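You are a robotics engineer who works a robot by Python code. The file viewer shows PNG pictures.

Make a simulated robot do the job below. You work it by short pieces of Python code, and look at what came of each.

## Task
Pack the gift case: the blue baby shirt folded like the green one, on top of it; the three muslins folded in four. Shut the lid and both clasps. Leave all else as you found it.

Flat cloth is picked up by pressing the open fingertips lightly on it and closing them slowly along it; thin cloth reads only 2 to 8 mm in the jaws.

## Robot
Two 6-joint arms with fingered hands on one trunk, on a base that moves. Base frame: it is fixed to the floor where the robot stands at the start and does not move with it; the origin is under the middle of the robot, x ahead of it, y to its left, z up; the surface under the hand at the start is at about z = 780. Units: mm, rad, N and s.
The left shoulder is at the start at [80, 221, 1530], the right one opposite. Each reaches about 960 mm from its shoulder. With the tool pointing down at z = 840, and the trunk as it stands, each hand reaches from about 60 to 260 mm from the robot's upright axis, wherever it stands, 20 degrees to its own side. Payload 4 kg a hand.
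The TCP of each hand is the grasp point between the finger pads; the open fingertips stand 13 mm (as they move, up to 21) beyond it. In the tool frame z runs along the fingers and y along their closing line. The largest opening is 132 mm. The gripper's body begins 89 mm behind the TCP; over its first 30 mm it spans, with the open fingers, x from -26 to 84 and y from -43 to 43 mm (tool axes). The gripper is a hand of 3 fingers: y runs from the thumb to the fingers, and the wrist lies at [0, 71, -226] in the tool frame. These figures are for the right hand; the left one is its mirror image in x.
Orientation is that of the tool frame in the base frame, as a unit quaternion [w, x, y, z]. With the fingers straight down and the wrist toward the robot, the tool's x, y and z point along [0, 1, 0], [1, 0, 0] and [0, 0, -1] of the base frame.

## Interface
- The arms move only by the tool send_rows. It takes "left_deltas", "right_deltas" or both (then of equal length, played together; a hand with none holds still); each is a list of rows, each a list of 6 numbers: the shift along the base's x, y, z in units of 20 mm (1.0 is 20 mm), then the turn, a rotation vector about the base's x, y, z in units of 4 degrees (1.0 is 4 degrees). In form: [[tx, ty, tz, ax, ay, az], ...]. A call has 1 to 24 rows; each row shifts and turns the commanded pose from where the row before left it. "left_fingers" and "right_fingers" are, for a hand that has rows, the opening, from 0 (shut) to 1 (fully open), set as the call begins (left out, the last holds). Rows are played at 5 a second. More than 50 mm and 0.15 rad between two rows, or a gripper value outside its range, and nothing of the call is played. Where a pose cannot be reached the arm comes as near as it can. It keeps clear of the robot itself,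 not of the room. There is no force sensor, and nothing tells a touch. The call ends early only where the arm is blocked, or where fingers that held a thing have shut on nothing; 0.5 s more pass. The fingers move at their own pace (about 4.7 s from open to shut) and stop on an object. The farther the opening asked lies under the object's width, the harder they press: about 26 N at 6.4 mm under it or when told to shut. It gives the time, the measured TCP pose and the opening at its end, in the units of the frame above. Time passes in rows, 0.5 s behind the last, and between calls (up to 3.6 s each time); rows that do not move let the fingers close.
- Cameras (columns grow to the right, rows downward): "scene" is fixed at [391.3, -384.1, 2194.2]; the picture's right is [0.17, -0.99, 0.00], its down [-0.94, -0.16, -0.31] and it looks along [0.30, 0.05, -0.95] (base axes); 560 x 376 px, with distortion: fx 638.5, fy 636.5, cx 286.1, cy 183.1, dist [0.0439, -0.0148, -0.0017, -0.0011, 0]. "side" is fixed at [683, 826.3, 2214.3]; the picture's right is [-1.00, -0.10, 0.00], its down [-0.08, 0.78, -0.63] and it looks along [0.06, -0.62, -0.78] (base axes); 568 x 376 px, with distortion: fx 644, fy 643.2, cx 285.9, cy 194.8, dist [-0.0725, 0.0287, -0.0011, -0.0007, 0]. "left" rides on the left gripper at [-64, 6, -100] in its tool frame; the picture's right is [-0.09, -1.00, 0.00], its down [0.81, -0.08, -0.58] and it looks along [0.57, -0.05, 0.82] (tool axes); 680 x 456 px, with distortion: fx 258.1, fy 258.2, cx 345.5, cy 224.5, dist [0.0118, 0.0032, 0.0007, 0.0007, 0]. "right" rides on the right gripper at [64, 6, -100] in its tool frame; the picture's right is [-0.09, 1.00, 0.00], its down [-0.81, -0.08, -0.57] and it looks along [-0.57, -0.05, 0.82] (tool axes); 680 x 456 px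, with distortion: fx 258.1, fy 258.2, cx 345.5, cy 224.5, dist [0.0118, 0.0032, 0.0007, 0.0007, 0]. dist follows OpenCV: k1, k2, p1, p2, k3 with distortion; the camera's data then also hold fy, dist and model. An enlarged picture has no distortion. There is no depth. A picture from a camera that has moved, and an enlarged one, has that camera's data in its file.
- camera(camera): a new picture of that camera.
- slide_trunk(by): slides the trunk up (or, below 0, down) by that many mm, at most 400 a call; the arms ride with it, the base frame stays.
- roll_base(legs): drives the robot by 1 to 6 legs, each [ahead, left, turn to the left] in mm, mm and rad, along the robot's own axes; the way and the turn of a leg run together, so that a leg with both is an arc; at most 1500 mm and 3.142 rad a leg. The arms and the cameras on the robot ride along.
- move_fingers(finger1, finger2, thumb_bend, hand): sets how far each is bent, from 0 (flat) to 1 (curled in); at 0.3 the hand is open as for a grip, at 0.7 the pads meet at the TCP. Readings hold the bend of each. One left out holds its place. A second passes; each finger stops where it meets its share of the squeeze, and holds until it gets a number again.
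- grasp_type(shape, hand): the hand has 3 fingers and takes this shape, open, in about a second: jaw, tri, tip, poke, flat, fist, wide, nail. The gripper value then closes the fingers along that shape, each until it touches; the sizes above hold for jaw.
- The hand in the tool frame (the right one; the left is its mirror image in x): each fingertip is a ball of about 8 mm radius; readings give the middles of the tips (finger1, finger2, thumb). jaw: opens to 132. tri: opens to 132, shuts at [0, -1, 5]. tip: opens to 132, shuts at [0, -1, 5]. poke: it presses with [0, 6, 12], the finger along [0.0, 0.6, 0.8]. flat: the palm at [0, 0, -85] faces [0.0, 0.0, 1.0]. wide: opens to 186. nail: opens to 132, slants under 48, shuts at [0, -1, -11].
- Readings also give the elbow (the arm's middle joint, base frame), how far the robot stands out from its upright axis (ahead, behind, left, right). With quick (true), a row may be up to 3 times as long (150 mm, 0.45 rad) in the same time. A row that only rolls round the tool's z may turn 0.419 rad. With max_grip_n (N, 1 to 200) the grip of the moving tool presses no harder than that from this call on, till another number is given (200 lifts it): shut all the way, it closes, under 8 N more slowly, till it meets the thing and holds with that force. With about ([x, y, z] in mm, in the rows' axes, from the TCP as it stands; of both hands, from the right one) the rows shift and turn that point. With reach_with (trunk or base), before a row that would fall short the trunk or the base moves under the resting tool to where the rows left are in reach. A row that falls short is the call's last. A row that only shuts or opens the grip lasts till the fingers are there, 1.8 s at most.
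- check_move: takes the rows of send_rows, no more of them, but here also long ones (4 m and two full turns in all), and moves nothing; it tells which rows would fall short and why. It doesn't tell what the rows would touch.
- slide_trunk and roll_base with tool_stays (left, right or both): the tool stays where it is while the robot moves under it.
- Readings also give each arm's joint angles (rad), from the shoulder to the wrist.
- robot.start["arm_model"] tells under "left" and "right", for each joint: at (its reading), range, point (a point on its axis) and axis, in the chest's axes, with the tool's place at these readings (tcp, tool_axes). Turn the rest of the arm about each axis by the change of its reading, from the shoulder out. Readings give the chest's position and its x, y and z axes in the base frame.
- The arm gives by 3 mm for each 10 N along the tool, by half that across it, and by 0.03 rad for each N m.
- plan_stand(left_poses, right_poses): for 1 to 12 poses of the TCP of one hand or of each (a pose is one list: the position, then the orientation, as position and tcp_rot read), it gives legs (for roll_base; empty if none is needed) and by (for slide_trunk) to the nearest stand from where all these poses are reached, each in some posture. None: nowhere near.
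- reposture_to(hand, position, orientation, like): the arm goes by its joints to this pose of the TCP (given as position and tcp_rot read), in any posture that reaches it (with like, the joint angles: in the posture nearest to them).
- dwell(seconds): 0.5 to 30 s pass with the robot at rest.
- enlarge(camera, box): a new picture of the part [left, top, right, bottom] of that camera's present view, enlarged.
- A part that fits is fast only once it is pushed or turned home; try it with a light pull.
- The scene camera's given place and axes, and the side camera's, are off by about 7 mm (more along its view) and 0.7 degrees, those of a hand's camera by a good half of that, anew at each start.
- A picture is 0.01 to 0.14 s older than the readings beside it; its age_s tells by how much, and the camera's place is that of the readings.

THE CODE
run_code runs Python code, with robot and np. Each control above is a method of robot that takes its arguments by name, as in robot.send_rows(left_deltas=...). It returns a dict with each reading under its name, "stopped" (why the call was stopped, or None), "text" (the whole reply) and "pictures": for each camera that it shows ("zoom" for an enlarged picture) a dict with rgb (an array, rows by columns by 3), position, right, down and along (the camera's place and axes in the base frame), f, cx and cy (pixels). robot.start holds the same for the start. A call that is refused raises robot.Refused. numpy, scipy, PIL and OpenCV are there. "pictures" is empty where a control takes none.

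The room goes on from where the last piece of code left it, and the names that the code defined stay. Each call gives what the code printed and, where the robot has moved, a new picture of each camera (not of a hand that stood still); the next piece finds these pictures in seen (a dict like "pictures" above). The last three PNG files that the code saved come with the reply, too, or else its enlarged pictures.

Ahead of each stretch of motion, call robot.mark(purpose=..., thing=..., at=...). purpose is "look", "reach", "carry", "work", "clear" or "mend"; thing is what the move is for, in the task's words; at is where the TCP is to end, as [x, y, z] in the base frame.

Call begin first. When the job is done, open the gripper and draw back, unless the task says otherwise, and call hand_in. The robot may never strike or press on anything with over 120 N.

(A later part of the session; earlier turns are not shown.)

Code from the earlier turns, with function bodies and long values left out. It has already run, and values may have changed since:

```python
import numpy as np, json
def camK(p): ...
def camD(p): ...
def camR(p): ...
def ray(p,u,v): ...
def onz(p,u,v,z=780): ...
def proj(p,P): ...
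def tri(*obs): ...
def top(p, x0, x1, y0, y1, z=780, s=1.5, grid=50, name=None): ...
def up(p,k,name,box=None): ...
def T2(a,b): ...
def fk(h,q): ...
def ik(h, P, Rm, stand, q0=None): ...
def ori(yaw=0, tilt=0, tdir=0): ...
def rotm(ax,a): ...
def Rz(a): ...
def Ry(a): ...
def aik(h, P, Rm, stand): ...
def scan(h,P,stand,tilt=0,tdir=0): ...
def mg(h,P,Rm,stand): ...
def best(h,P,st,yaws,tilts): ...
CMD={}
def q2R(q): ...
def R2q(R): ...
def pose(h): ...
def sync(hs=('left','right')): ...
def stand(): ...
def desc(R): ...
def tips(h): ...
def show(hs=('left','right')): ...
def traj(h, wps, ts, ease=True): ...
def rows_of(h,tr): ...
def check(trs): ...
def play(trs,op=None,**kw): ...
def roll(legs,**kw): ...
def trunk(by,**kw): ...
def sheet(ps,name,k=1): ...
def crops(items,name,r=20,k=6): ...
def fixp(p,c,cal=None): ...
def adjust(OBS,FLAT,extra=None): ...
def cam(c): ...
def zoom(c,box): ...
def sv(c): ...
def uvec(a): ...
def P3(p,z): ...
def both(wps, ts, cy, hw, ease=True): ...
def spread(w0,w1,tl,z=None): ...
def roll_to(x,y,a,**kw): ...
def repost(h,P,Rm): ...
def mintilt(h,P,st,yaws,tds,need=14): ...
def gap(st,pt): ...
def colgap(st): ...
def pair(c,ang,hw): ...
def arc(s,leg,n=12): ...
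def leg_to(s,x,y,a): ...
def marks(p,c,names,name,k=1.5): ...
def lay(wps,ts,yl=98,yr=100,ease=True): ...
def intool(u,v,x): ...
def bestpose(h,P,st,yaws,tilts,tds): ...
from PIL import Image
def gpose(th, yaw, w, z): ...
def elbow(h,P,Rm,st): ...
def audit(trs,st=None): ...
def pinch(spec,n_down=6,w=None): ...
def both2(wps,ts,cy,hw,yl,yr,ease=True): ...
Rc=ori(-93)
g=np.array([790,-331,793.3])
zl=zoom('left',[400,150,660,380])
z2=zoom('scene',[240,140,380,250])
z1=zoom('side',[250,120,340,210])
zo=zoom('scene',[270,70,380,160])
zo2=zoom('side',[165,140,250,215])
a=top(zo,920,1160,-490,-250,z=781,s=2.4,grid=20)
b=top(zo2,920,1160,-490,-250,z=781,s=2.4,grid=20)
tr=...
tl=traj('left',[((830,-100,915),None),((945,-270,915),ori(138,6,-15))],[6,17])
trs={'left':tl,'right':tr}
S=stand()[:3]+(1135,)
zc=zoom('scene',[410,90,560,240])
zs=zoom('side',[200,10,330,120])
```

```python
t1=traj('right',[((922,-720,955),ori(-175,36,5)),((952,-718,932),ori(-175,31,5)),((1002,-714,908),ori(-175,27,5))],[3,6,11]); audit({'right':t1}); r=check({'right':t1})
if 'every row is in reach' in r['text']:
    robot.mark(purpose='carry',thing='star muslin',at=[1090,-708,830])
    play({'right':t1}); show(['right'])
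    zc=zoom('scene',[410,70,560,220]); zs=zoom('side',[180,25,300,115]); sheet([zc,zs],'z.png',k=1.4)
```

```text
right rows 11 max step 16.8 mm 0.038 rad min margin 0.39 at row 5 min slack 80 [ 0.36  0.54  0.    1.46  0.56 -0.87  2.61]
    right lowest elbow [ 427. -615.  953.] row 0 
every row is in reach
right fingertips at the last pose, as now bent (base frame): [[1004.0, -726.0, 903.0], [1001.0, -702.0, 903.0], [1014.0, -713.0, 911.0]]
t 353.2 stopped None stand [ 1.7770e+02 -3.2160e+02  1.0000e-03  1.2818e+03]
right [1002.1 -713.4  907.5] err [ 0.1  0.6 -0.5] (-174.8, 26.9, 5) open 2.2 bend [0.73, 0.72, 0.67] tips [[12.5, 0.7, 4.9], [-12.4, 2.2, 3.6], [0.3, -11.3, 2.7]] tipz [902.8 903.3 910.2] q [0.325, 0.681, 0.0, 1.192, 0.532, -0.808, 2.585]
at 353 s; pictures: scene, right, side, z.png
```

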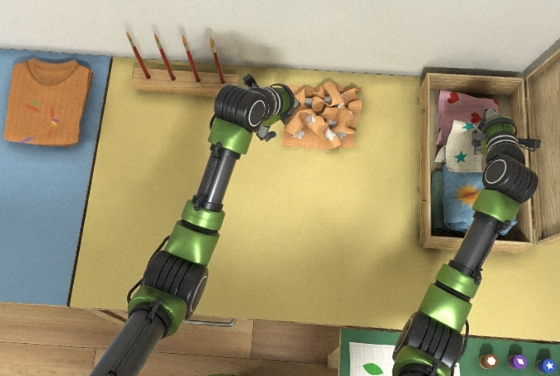

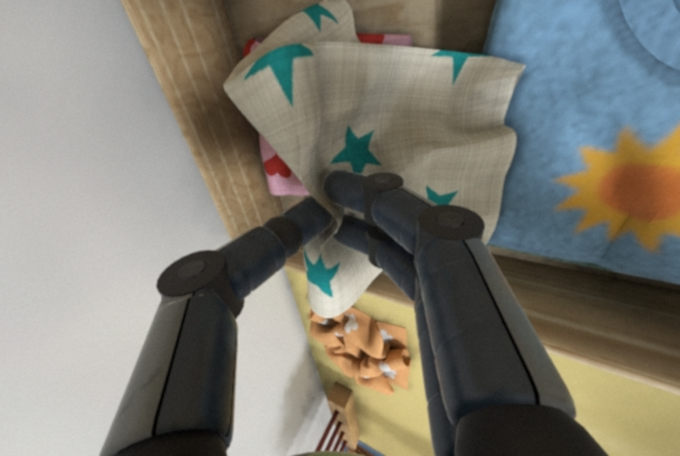

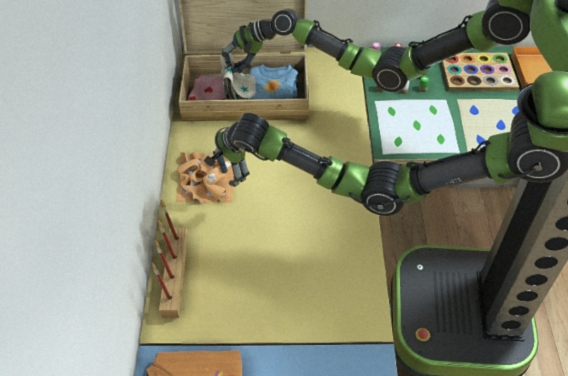

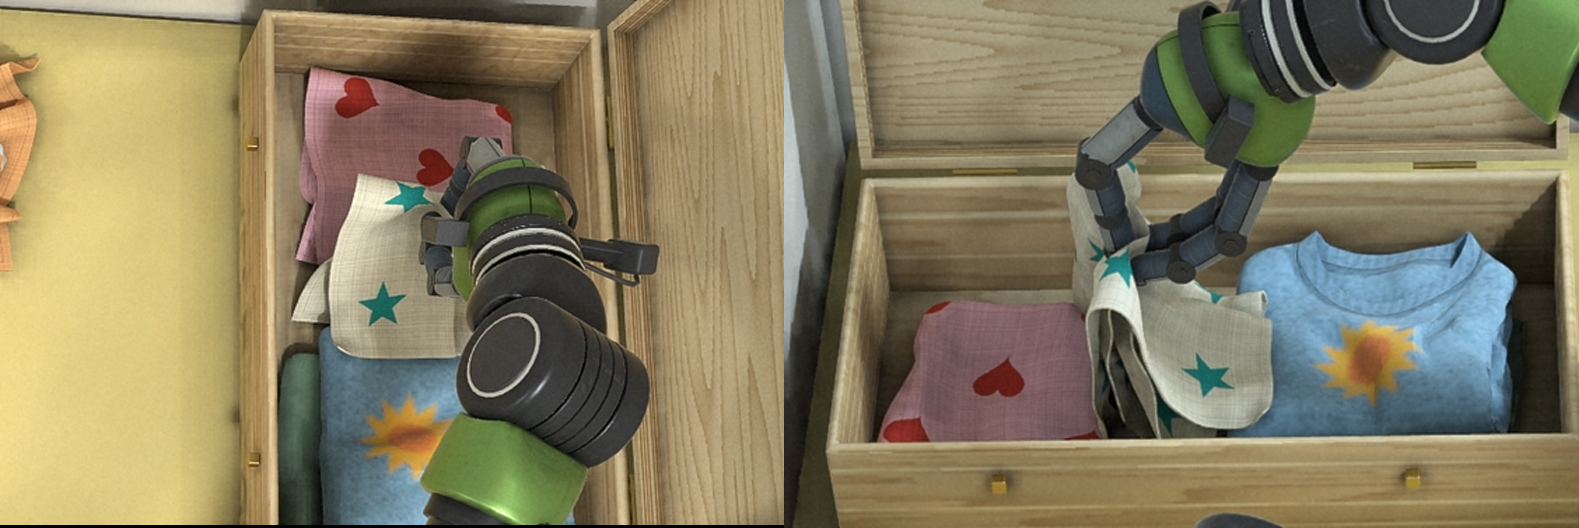

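```python
zr=zoom('right',[200,0,440,160]); zs=zoom('side',[210,50,270,105]); sheet([zr,zs],'z.png',k=1.5)
pr=sv('right')
for z in (790,800,820,840): print(z,onz(pr,345,2,z).round(0),onz(pr,358,42,z).round(0),onz(pr,524,67,z).round(0))
```

```text
790 [1058. -795.  790.] [1049. -773.  790.] [ 944. -762.  790.]
800 [1053. -794.  800.] [1044. -774.  800.] [ 944. -763.  800.]
820 [1043. -793.  820.] [1035. -775.  820.] [ 946. -765.  820.]
840 [1033. -792.  840.] [1026. -776.  840.] [ 947. -767.  840.]
at 354 s; pictures: z.png
```

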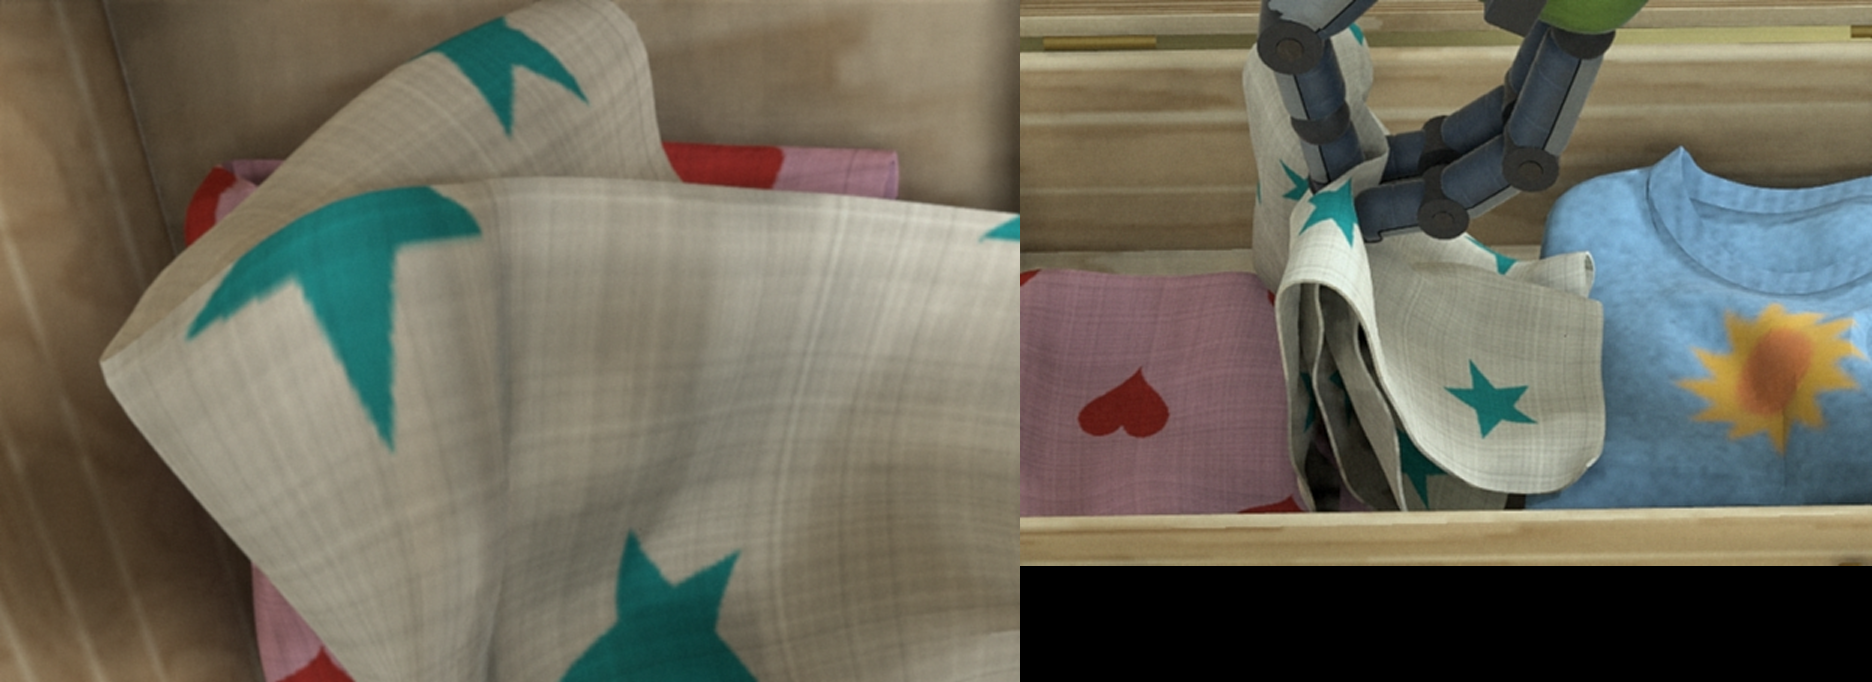

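```python
S=stand()[:3]+(1147,)
print(elbow('right',*CMD['right'],S),elbow('left',*CMD['left'],S),mg('left',*CMD['left'],S))
trunk(-135,tool_stays='both')
t1=traj('right',[((1026,-712,876),ori(-175,28,5)),((1056,-710,856),ori(-175,29,5))],[4,8]); audit({'right':t1}); r=check({'right':t1})
if 'every row is in reach' in r['text']:
    play({'right':t1}); show(['right'])
    zc=zoom('scene',[410,70,560,220]); zs=zoom('side',[180,35,280,110]); sheet([zc,zs],'z.png',k=1.4)
```

```text
[ 545.500507   -634.36548238  920.77644854] [ 578.72421014 -161.26185251  958.186033  ]  0.32/  98
right rows 8 max step 11.7 mm 0.006 rad min margin 0.26 at row 0 min slack 56 [ 0.31  0.82  0.    1.31  0.44 -1.03  2.74]
    right lowest elbow [ 546. -634.  921.] row 0 
every row is in reach
right fingertips at the last pose, as now bent (base frame): [[1058.0, -722.0, 852.0], [1055.0, -698.0, 851.0], [1066.0, -709.0, 859.0]]
t 358.0 stopped None stand [ 1.7770e+02 -3.2160e+02  1.0000e-03  1.1473e+03]
right [1055.9 -709.7  855.6] err [-0.1  0.3 -0.4] (-175.2, 28.7, 5) open 2.2 bend [0.73, 0.72, 0.67] tips [[12.5, 0.7, 4.9], [-12.4, 2.2, 3.6], [0.3, -11.3, 2.7]] tipz [850.9 851.4 858.7] q [0.297, 0.885, 0.0, 1.042, 0.492, -0.812, 2.648]
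at 358 s; pictures: scene, right, side, z.png
```

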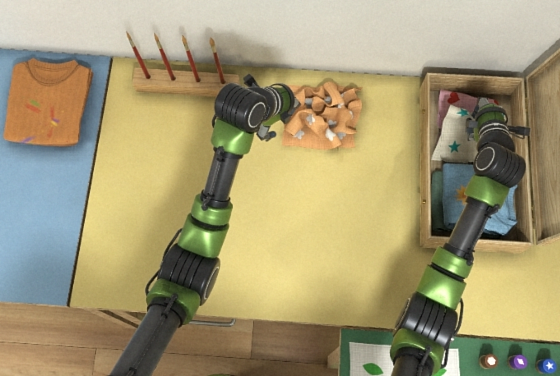

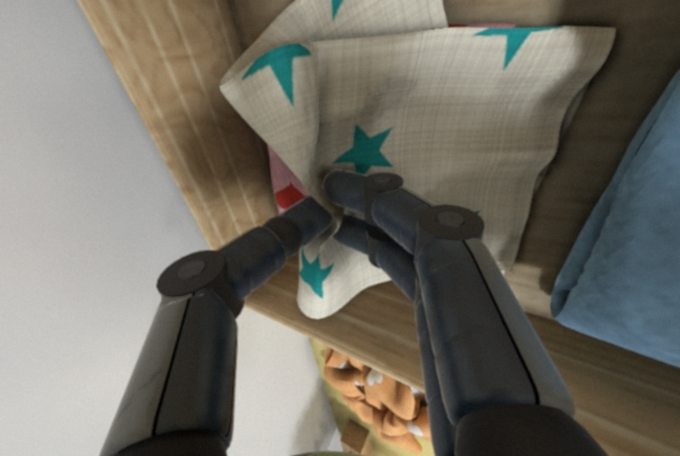

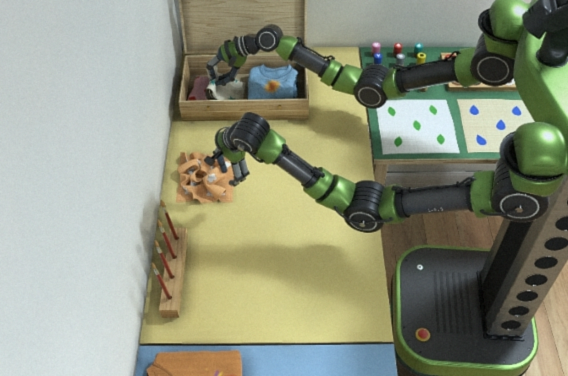

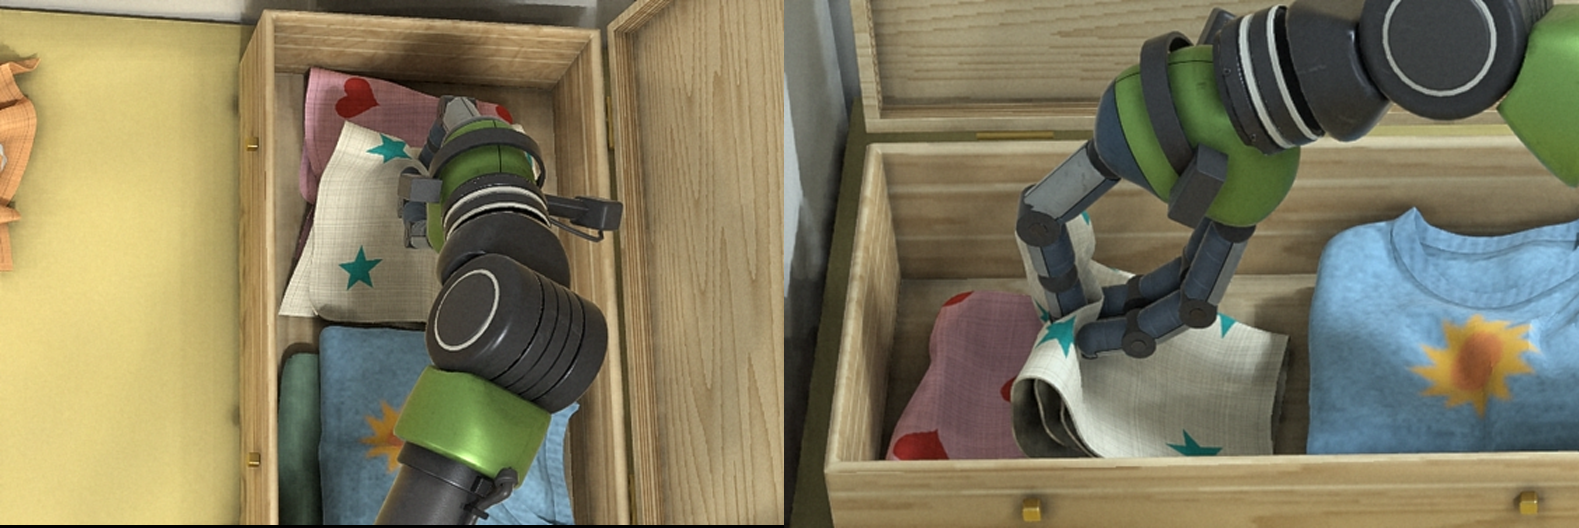

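```python
t1=traj('right',[((1082,-708,838),ori(-175,30,5)),((1102,-707,824),ori(-175,32,5))],[3,7]); audit({'right':t1}); r=check({'right':t1})
if 'every row is in reach' in r['text']:
    play({'right':t1}); show(['right'])
    zc=zoom('scene',[420,70,540,180]); zs=zoom('side',[180,35,280,110]); sheet([zc,zs],'z.png',k=1.4)
```

```text
right rows 7 max step 13.1 mm 0.010 rad min margin 0.39 at row 0 min slack 12 [ 0.28  0.91  0.    0.96  0.52 -0.75  2.61]
    right lowest elbow [ 566. -631.  949.] row 0 
every row is in reach
right fingertips at the last pose, as now bent (base frame): [[1104.0, -719.0, 820.0], [1101.0, -695.0, 819.0], [1112.0, -706.0, 828.0]]
t 360.1 stopped None stand [ 1.7770e+02 -3.2160e+02  1.0000e-03  1.1473e+03]
right [1103.2 -706.8  823.4] err [ 1.2  0.2 -0.6] (-175.0, 31.6, 5) open 2.2 bend [0.73, 0.72, 0.67] tips [[12.5, 0.7, 4.9], [-12.4, 2.2, 3.6], [0.3, -11.3, 2.7]] tipz [818.8 819.2 827. ] q [0.278, 1.033, 0.0, 0.63, 0.705, -0.543, 2.396]
at 360 s; pictures: scene, right, side, z.png
```

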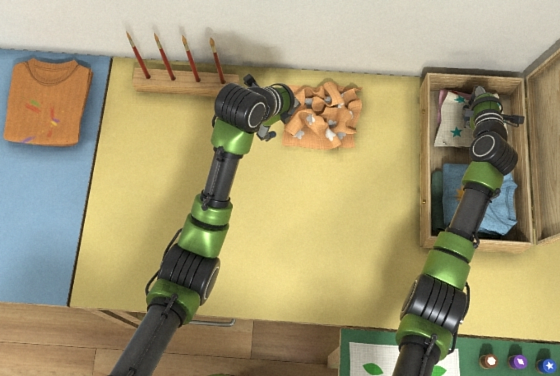

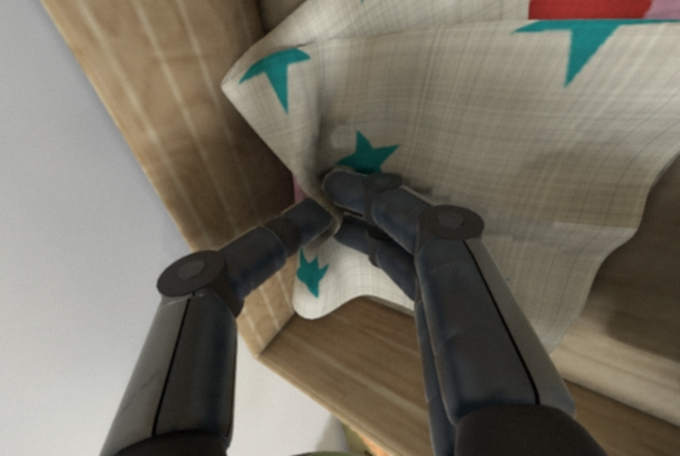

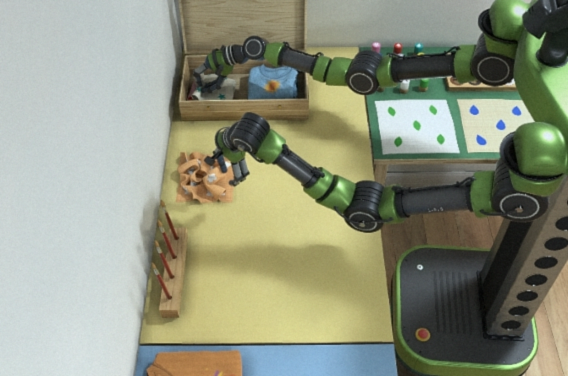

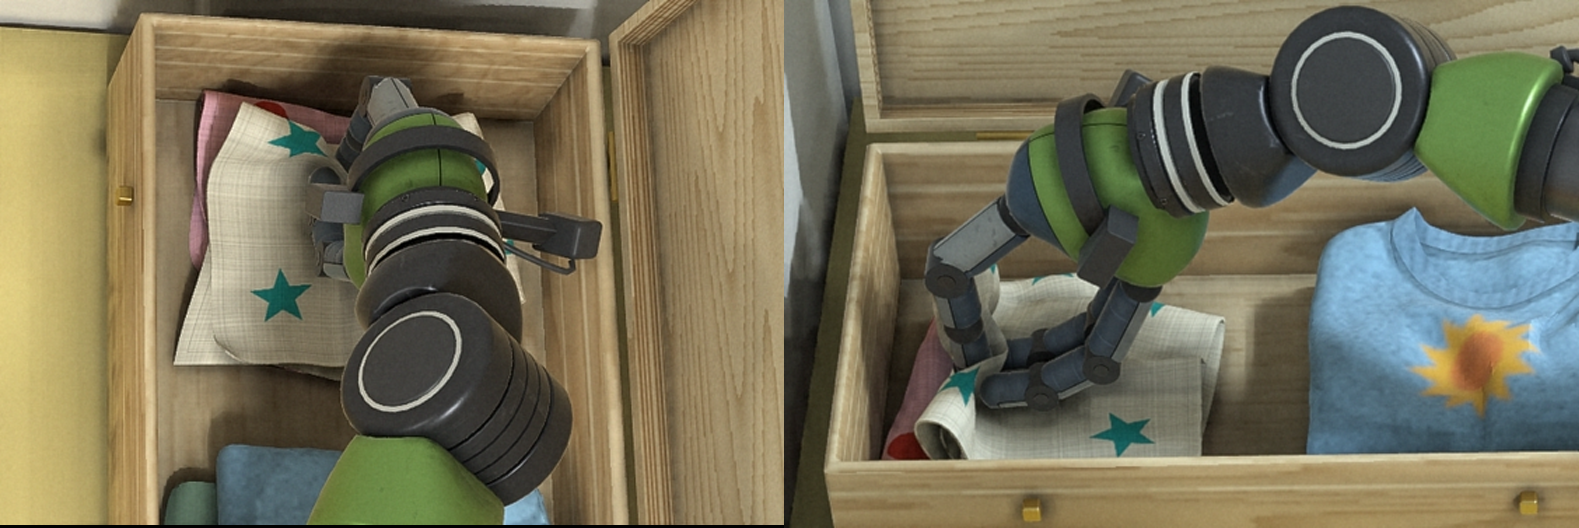

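```python
robot.mark(purpose='mend',thing='star muslin',at=[740,-255,806])
t1=traj('right',[((1075,-708,858),ori(-175,30,5)),((1035,-708,895),ori(-175,28,5))],[3,6]); audit({'right':t1}); play({'right':t1})
trunk(135); show()
tr=traj('right',[((920,-610,1030),ori(-145,18,15)),((790,-530,985),ori(-112,14,60)),((742,-490,940),ori(-92,15,88))],[7,14,19])
tl=traj('left',[((880,-170,1000),ori(120,3,0)),((815,-40,905),ori(95))],[8,19])
trs={'left':tl,'right':tr}; audit(trs); r=check(trs)
if 'every row is in reach' in r['text']:
    play(trs,op={'left':50}); show()
    zc=zoom('scene',[420,70,540,180]); zs=zoom('side',[260,90,360,190]); sheet([zc,zs],'z.png',k=1.4)
```

```text
right rows 6 max step 22.4 mm 0.014 rad min margin 0.28 at row 5 min slack 17 [ 0.29  0.88  0.    1.17  0.44 -0.93  2.72]
    right lowest elbow [ 559. -631.  938.] row 5 
t 364.3 stopped None stand [ 1.7770e+02 -3.2160e+02  1.0000e-03  1.2817e+03]
left [ 946.5 -270.9 1047.5] err [0. 0. 0.] (137.7, 5.5, -14) open 28.2 bend [0.61, 0.62, 0.62] tips [[-11.5, 22.2, 5.4], [12.9, 21.3, 5.4], [0.5, -23.0, 4.1]] tipz [1040.7 1039.7 1045.4] q [-0.201, 0.942, 0.0, 1.278, 0.342, -1.499, 2.688]
right [1035.1 -707.9 1029. ] err [0. 0. 0.] (-175.0, 27.7, 5) open 2.2 bend [0.73, 0.72, 0.67] tips [[12.5, 0.7, 4.9], [-12.4, 2.2, 3.6], [0.3, -11.3, 2.7]] tipz [1024.4 1024.7 1031.9] q [0.3, 0.869, 0.0, 1.201, 0.433, -0.958, 2.726]
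left rows 19 max step 17.5 mm 0.042 rad min margin -0.03 at row 18 min slack 99 [ 0.23  0.61  0.    1.46  0.8  -2.04  1.81]
right rows 19 max step 26.1 mm 0.089 rad min margin -0.01 at row 18 min slack 87 [ 0.16  0.43  0.    1.8   1.13 -2.01  2.09]
    left lowest elbow [500. -43. 998.] row 18 
    right lowest elbow [ 449. -572.  958.] row 18 
left hand would fall short: row 18, 19 (row 18: joint 5 at its end (1 is at the shoulder); short by 8.0 mm and 0.017 rad; the last pose is in reach with the trunk moved by 50.0 mm; with reach_with the robot looks for a place from which the rows are in reach)
right hand would fall short: row 19 (row 19: joint 5 at its end (1 is at the shoulder); short by 4.0 mm and 0.035 rad; the last pose is in reach with the trunk moved by 50.0 mm; with reach_with the robot looks for a place from which the rows are in reach)
left fingertips at the last pose, as now bent (base frame): [[825.0, -17.0, 901.0], [
at 364 s; pictures: scene, right, left, side
```

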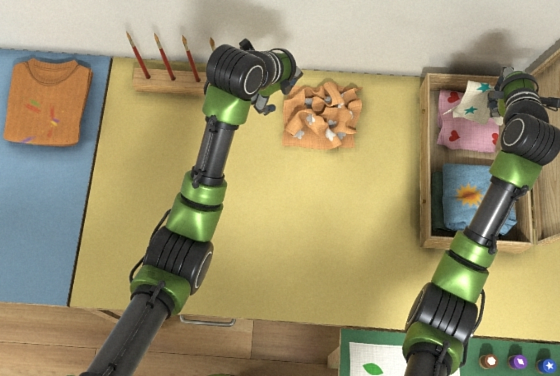

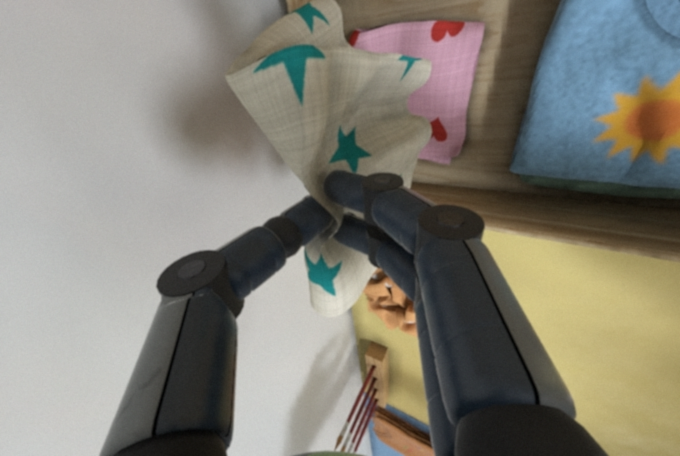

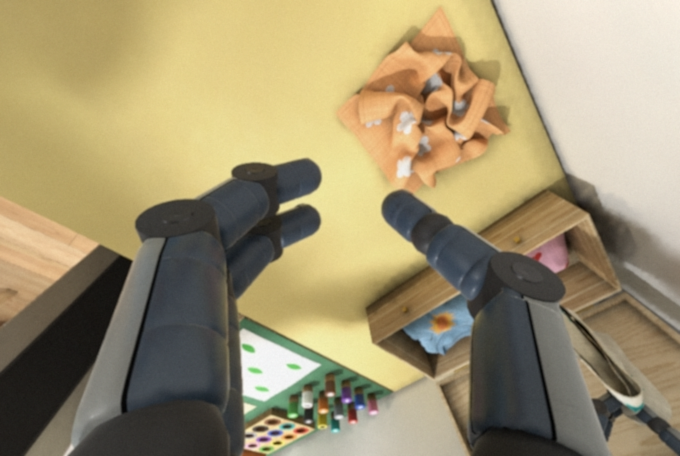

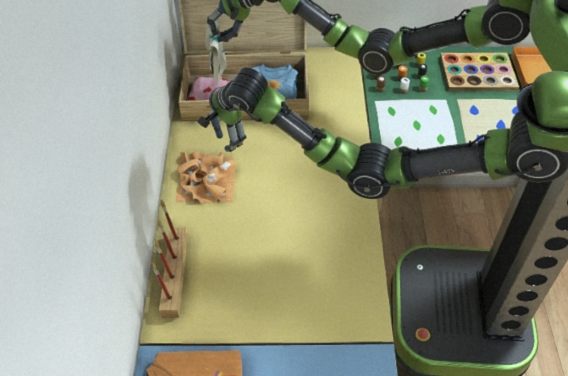

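```python
s=stand()
for cz in (1282,1340):
    S=s[:3]+(cz,)
    print(cz,'land',[(yw,tl,mg('right',np.array([742,-490,935.]),ori(yw,tl,yw+180),S)) for yw in (-92,-110) for tl in (0,10)])
    print('  end',[(yw,mg('right',np.array([742,-260,806.]),ori(yw,10,yw+180),S)) for yw in (-92,-110)],'pin',mg('right',np.array([835,-375,797.]),ori(-90,8,-90),S),'drag',[mg('left',np.array([810,y,797.]),ori(90,8,90),S) for y in (-220,-150)],'park',[mg('left',np.array([815,-40,890.]),ori(yw),S) for yw in (95,110)])
```

```text
1282 land [(-92, 0, '-0.09/ 225'), (-92, 10, '-0.03/ 219'), (-110, 0, ' 0.05/ 246'), (-110, 10, ' 0.14/ 252')]
  end [(-92, ' 0.52/ 146'), (-110, ' 0.67/ 171')] pin  0.38/  79 drag [' 0.29/ 109', ' 0.21/ 115'] park ['-0.01/ 131', ' 0.13/ 149']
1340 land [(-92, 0, ' 0.01/ 207'), (-92, 10, ' 0.05/ 200'), (-110, 0, ' 0.17/ 228'), (-110, 10, ' 0.24/ 231')]
  end [(-92, ' 0.63/ 117'), (-110, ' 0.78/ 141')] pin  0.52/  54 drag [' 0.42/  83', ' 0.34/  88'] park [' 0.10/ 112', ' 0.24/ 130']
at 364 s; pictures: none, as the robot has not moved
```

```python
u=uvec(70); p0=np.array([700,-480,0.]); Rl=ori(-110,12,70)
P=lambda s,z: p0+u*s+[0,0,z]
tr=traj('right',[((900,-620,1035),ori(-148,20,12)),((745,-540,990),ori(-118,14,50)),(P(0,932),Rl),(P(50,895),None),(P(130,862),None),(P(215,812),None)],[7,14,18,22,27,33])
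tl=traj('left',[((880,-170,1000),ori(125,3,0)),((830,-40,900),ori(112)),((830,-40,900),None)],[8,18,33])
trs={'left':tl,'right':tr}; audit(trs); r=check(trs)
if 'every row is in reach' in r['text']:
    robot.mark(purpose='mend',thing='star muslin',at=[float(v) for v in P(215,812)])
    play(trs,op={'left':50}); show()
    zc=zoom('scene',[230,150,380,270]); zs=zoom('side',[250,130,360,230]); sheet([zc,zs],'z.png',k=1.4)
```

```text
left rows 33 max step 23.5 mm 0.029 rad min margin 0.15 at row 17 min slack 100 [ 0.23  0.59  0.    1.48  0.73 -1.85  2.02]
right rows 33 max step 28.6 mm 0.080 rad min margin 0.12 at row 14 min slack 88 [ 0.21  0.36  0.    2.07  0.95 -1.89  2.37]
    left lowest elbow [493. -47. 992.] row 16 
    right lowest elbow [ 381. -545.  926.] row 20 
every row is in reach
left fingertips at the last pose, as now bent (base frame): [[832.0, -15.0, 896.0], [810.0, -25.0, 896.0], [838.0, -61.0, 897.0]]
right fingertips at the last pose, as now bent (base frame): [[739.0, -405.0, 877.0], [717.0, -397.0, 876.0], [732.0, -390.0, 881.0]]
t 373.1 stopped None stand [ 1.7770e+02 -3.2160e+02  1.0000e-03  1.2817e+03]
left [829.5 -38.7 901.4] err [-0.5  1.3  1.4] (112.4, 0.3, -15) open 49.9 bend [0.55, 0.55, 0.55] tips [[-12.5, 32.9, 6.0], [11.7, 33.1, 4.7], [0.5, -34.4, 3.9]] tipz [895.4 896.6 897.6] q [0.216, 0.585, 0.0, 1.513, 0.724, -1.861, 2.037]
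right [ 773.  -277.9  813.2] err [-0.5  0.1  1.2] (-110.3, 11.9, 69) open 1.9 bend [0.73, 0.73, 0.67] tips [[12.5, 0.7, 4.9], [-12.4, 2.2, 3.6], [0.3, -11.3, 2.7]] tipz [808.3 809.2 812.9] q [-0.305, 0.332, 0.0, 1.59, 0.691, -1.321, 2.271]
at 373 s; pictures: scene, right, left, side, z.png
```

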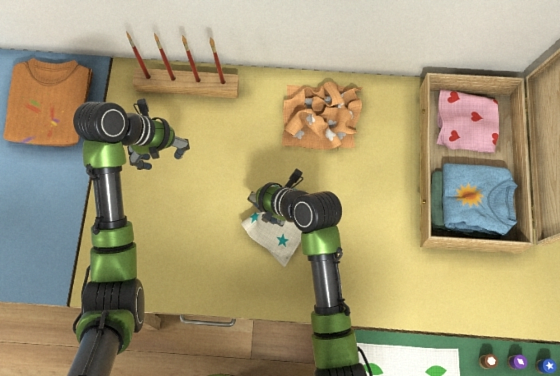

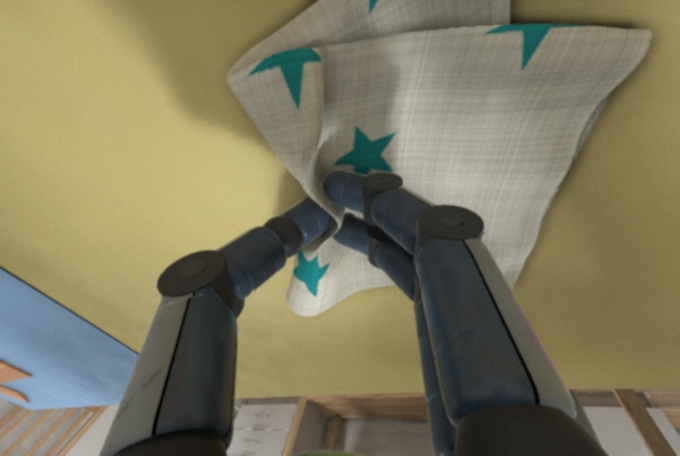

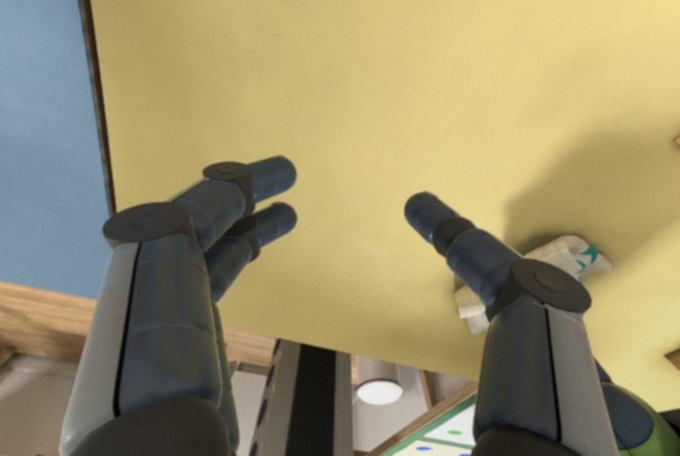

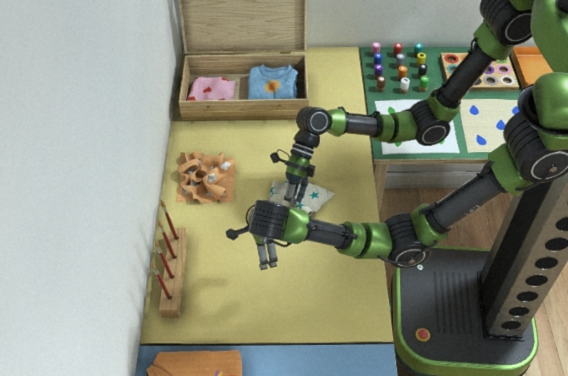

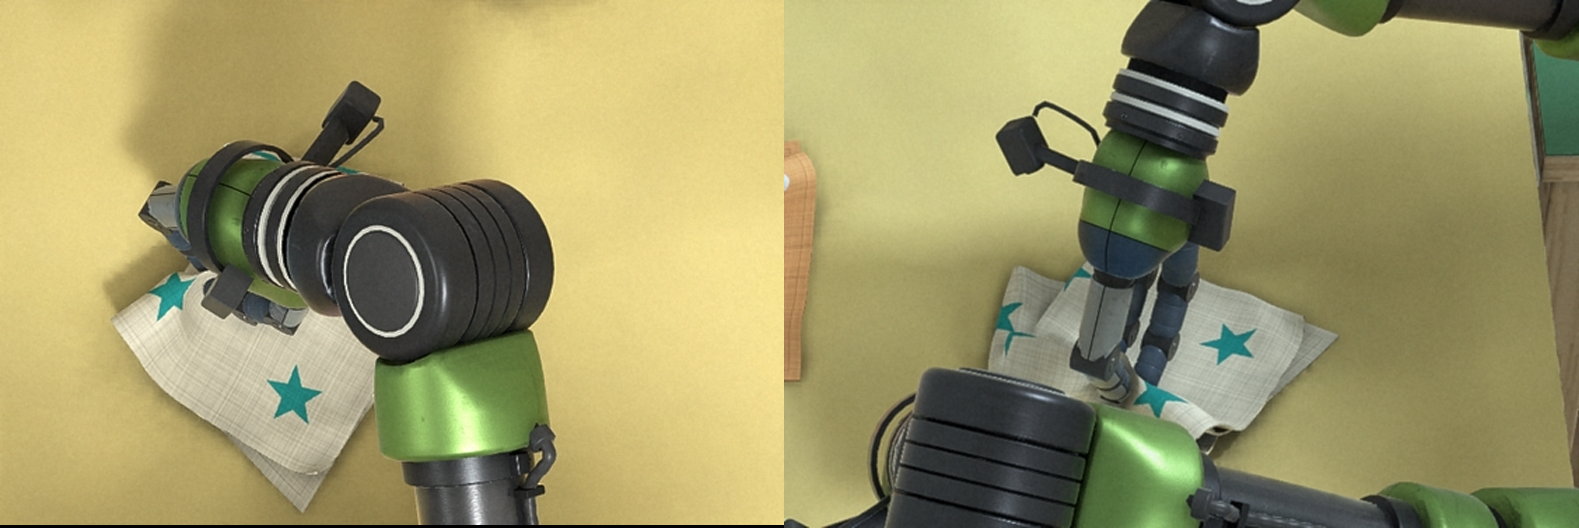

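```python
c=CMD['right'][0].copy()
tr=traj('right',[(c+u*8+[0,0,-2],None),(c+u*16+[0,0,14],None),(c+u*12+[0,0,50],ori(-110,6,70)),((815,-395,890),ori(-108,0,0))],[4,7,10,16],ease=False)
audit({'right':tr}); play({'right':tr},op={'right':50}); show(['right'])
zc=zoom('scene',[230,150,380,270]); zs=zoom('side',[250,140,360,230]); pl=cam('left'); pr=cam('right')
a=top(zc,640,900,-460,-200,z=784,s=2.2,grid=20); b=top(zs,640,900,-460,-200,z=784,s=2.2,grid=20); c_=top(pr,640,900,-460,-200,z=784,s=2.2,grid=20); Image.fromarray(np.concatenate([a,b,c_],1)).save('t.png')
```

```text
right rows 16 max step 34.9 mm 0.035 rad min margin 0.31 at row 15 min slack 150 [-0.15  0.53  0.    1.55  0.62 -1.7   2.24]
    right lowest elbow [ 415. -490.  943.] row 0 
t 376.8 stopped None stand [ 1.7770e+02 -3.2160e+02  1.0000e-03  1.2817e+03]
right [ 814.2 -395.   891.3] err [-0.8  0.   1.3] (-108.3, 0.2, 81) open 50.2 bend [0.55, 0.55, 0.55] tips [[11.3, 33.3, 5.4], [-11.7, 33.1, 5.2], [-0.1, -33.8, 4.5]] tipz [885.8 886.  886.9] q [-0.134, 0.52, 0.0, 1.59, 0.625, -1.716, 2.248]
at 377 s; pictures: scene, right, side, t.png
```

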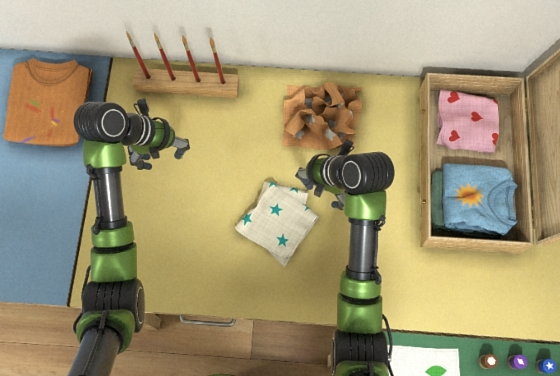

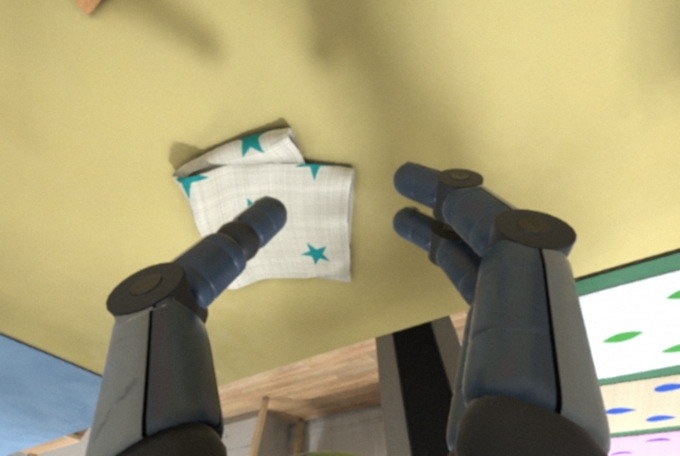

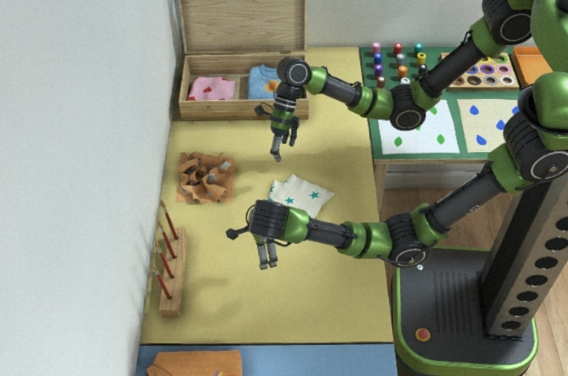

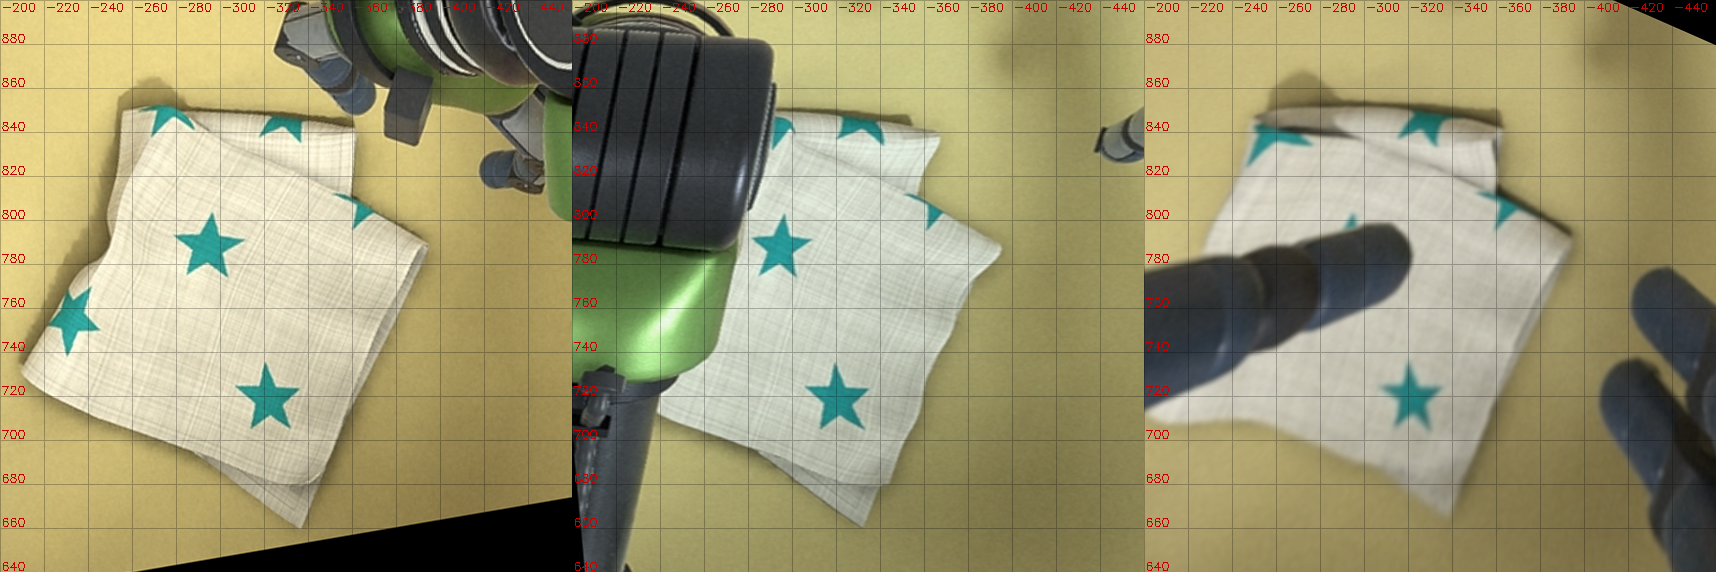

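```python
def thumb_pose(tip,R,w): return np.array(tip,float)-R@np.array([0,-(w/2+8.5),4.0])
Rp=ori(-108,6,-108); Rd=ori(105,6,105); W=110
pin=thumb_pose((833,-347,789),Rp,W); d0=thumb_pose((828,-286,792.8),Rd,W); print(pin,d0)
trs={'right':traj('right',[(pin+[0,0,45],Rp),(pin+[0,0,12],Rp),(pin,Rp)],[10,13,16]),
     'left':traj('left',[(d0+[0,30,70],Rd),(d0+[0,0,25],Rd),(d0,Rd)],[8,12,16])}
audit(trs); r=check(trs)
if 'every row is in reach' in r['text']:
    robot.mark(purpose='mend',thing='star muslin',at=[float(v) for v in pin])
    play(trs,op={'left':W,'right':W}); show(); print(tips('left'),tips('right'))
    zl=zoom('left',[330,80,680,320]); zr=zoom('right',[40,80,390,320]); sheet([zl,zr],'z.png',k=1.2)
```

```text
[ 813.61411969 -406.6636047   799.615645  ] [ 811.76323917 -225.40358361  803.415645  ]
right rows 16 max step 13.6 mm 0.011 rad min margin 0.30 at row 2 min slack 118 [-0.15  0.53  0.    1.54  0.6  -1.71  2.23]
left rows 16 max step 27.5 mm 0.021 rad min margin 0.15 at row 0 min slack 121 [ 0.2   0.58  0.    1.5   0.72 -1.85  2.04]
    right lowest elbow [ 466. -507.  969.] row 15 
    left lowest elbow [ 466. -131.  969.] row 15 
every row is in reach
left fingertips at the last pose, as now bent (base frame): [[814.0, -190.0, 803.0], [791.0, -196.0, 803.0], [820.0, -257.0, 797.0]]
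right fingertips at the last pose, as now bent (base frame): [[814.0, -442.0, 799.0], [791.0, -435.0, 799.0], [823.0, -375.0, 793.0]]
t 380.4 stopped None stand [ 1.7770e+02 -3.2160e+02  1.0000e-03  1.2818e+03]
left [ 811.2 -225.3  805.5] err [-0.6  0.1  2.1] (105.2, 5.7, 100) open 111.4 bend [0.37, 0.37, 0.36] tips [[-11.7, 62.3, 6.3], [11.8, 61.6, 6.4], [-0.5, -63.8, 5.0]] tipz [805.5 805.2 794.2] q [-0.161, 0.476, 0.0, 1.419, 0.538, -1.609, 2.086]
right [ 812.5 -407.   801.6] err [-1.1 -0.3  2. ] (-108.3, 5.8, -107) open 109.4 bend [0.37, 0.37, 0.37] tips [[11.2, 62.9, 4.8], [-12.0, 62.6, 5.0], [-0.1, -63.8, 4.7]] tipz [803.2 802.9 790.5] q [-0.154, 0.469, 0.0, 1.419, 0.522, -1.58, 2.135]
[[ 806.1142788  -161.80193835  805.54007528]
 [ 783.6144628  -168.6106865   805.15377449]
 [ 828.25831637 -285.93464623  794.17995056]] [[ 803.31241968 -470.38731033  803.18973487]
 [ 781.37561243 -462.83288874  802.91188149]
 [ 832.22464416 -347.16628548  790.49121883]]
at 380 s; pictures: scene, right, left, side, z.png
```

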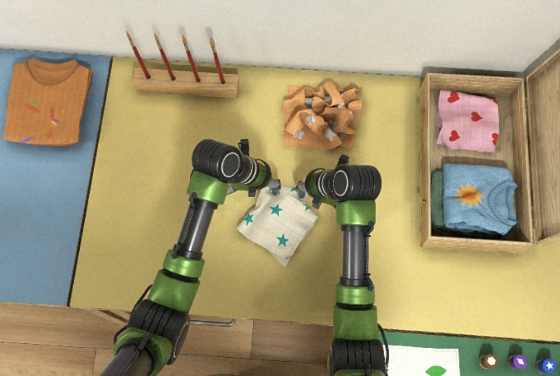

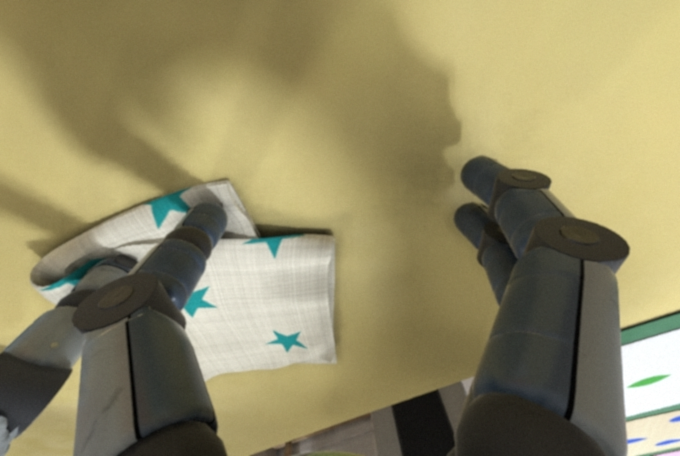

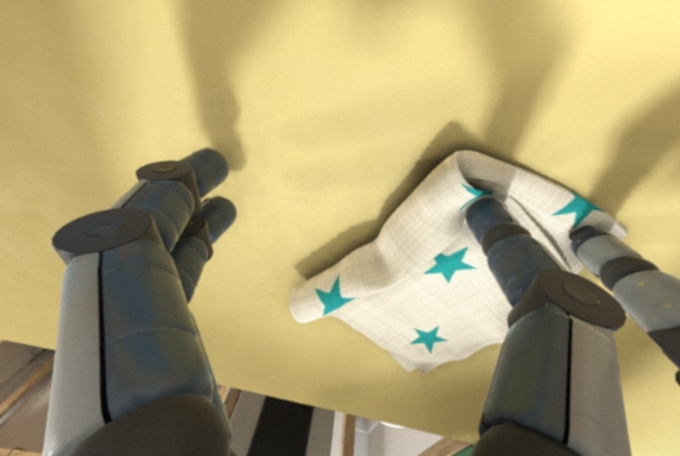

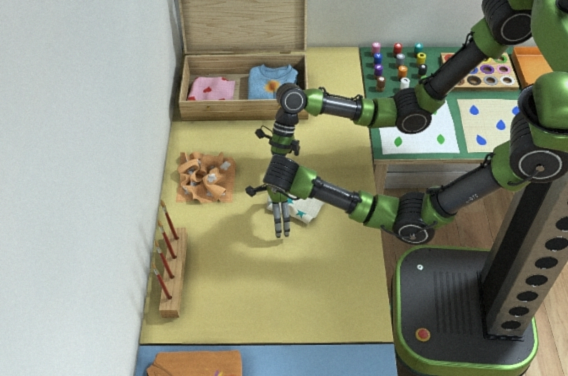

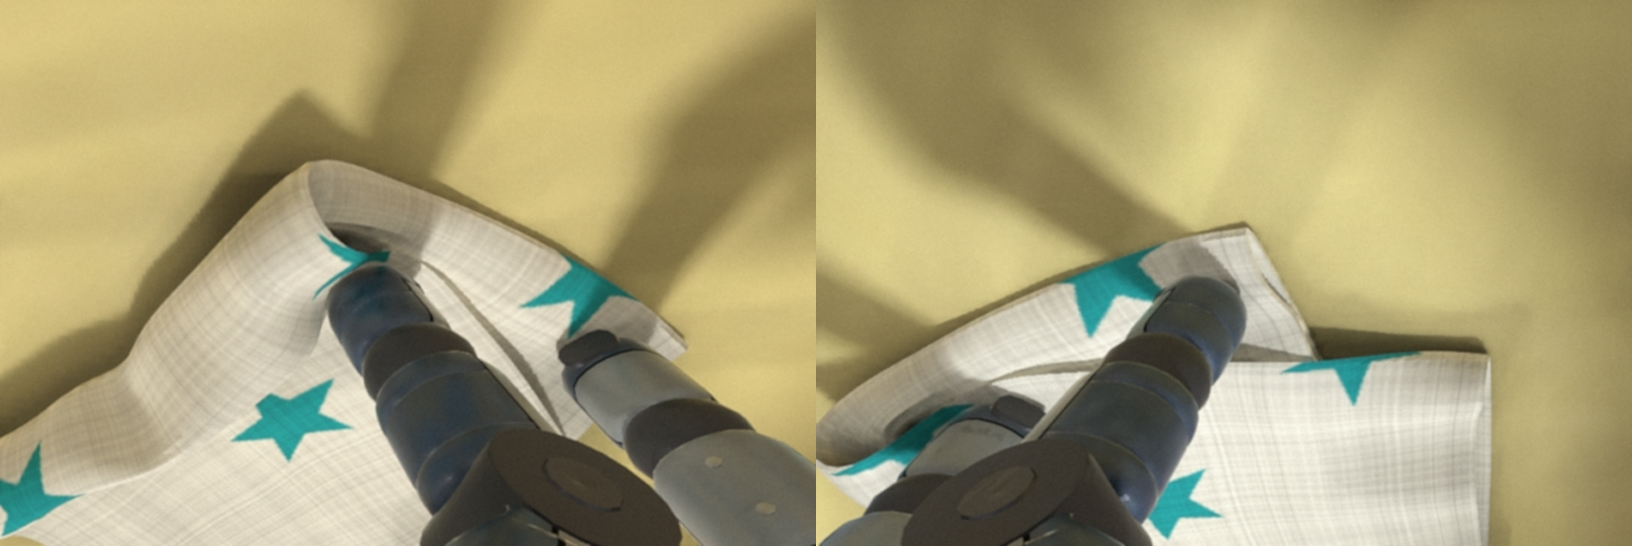

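```python
play({'right':traj('right',[(pin+[0,0,-2],None)],[1])})
trs={'left':traj('left',[(d0+[12,42,-0.3],None)],[10])}; play(trs); show(); print(tips('left')[2],tips('right')[2])
zl=zoom('left',[330,80,680,320]); zr=zoom('right',[0,80,350,320]); sheet([zl,zr],'z.png',k=1.2)
zc=zoom('scene',[225,160,355,270]); top(zc,640,900,-440,-180,z=784,s=2.4,grid=20,name='t.png')
```

```text
t 383.7 stopped None stand [ 1.7770e+02 -3.2160e+02  1.0000e-03  1.2817e+03]
left [ 822.7 -182.8  805.3] err [-1.1  0.6  2.2] (105.1, 5.6, 100) open 109.4 bend [0.37, 0.37, 0.37] tips [[-11.7, 62.3, 6.3], [11.8, 61.6, 6.4], [-0.1, -62.7, 4.6]] tipz [805.2 804.8 794.6] q [-0.08, 0.494, 0.0, 1.388, 0.56, -1.637, 2.014]
right [ 812.9 -406.4  800.5] err [-0.7  0.3  2.9] (-108.2, 5.4, -108) open 109.1 bend [0.37, 0.37, 0.37] tips [[11.2, 62.9, 4.8], [-12.0, 62.6, 5.0], [-0.1, -63.8, 4.7]] tipz [801.7 801.5 789.8] q [-0.152, 0.468, 0.0, 1.417, 0.529, -1.574, 2.131]
[ 838.97553563 -242.57610942  794.60496926] [ 832.51836389 -346.46351837  789.76324221]
at 384 s; pictures: scene, left, side, z.png, t.png
```

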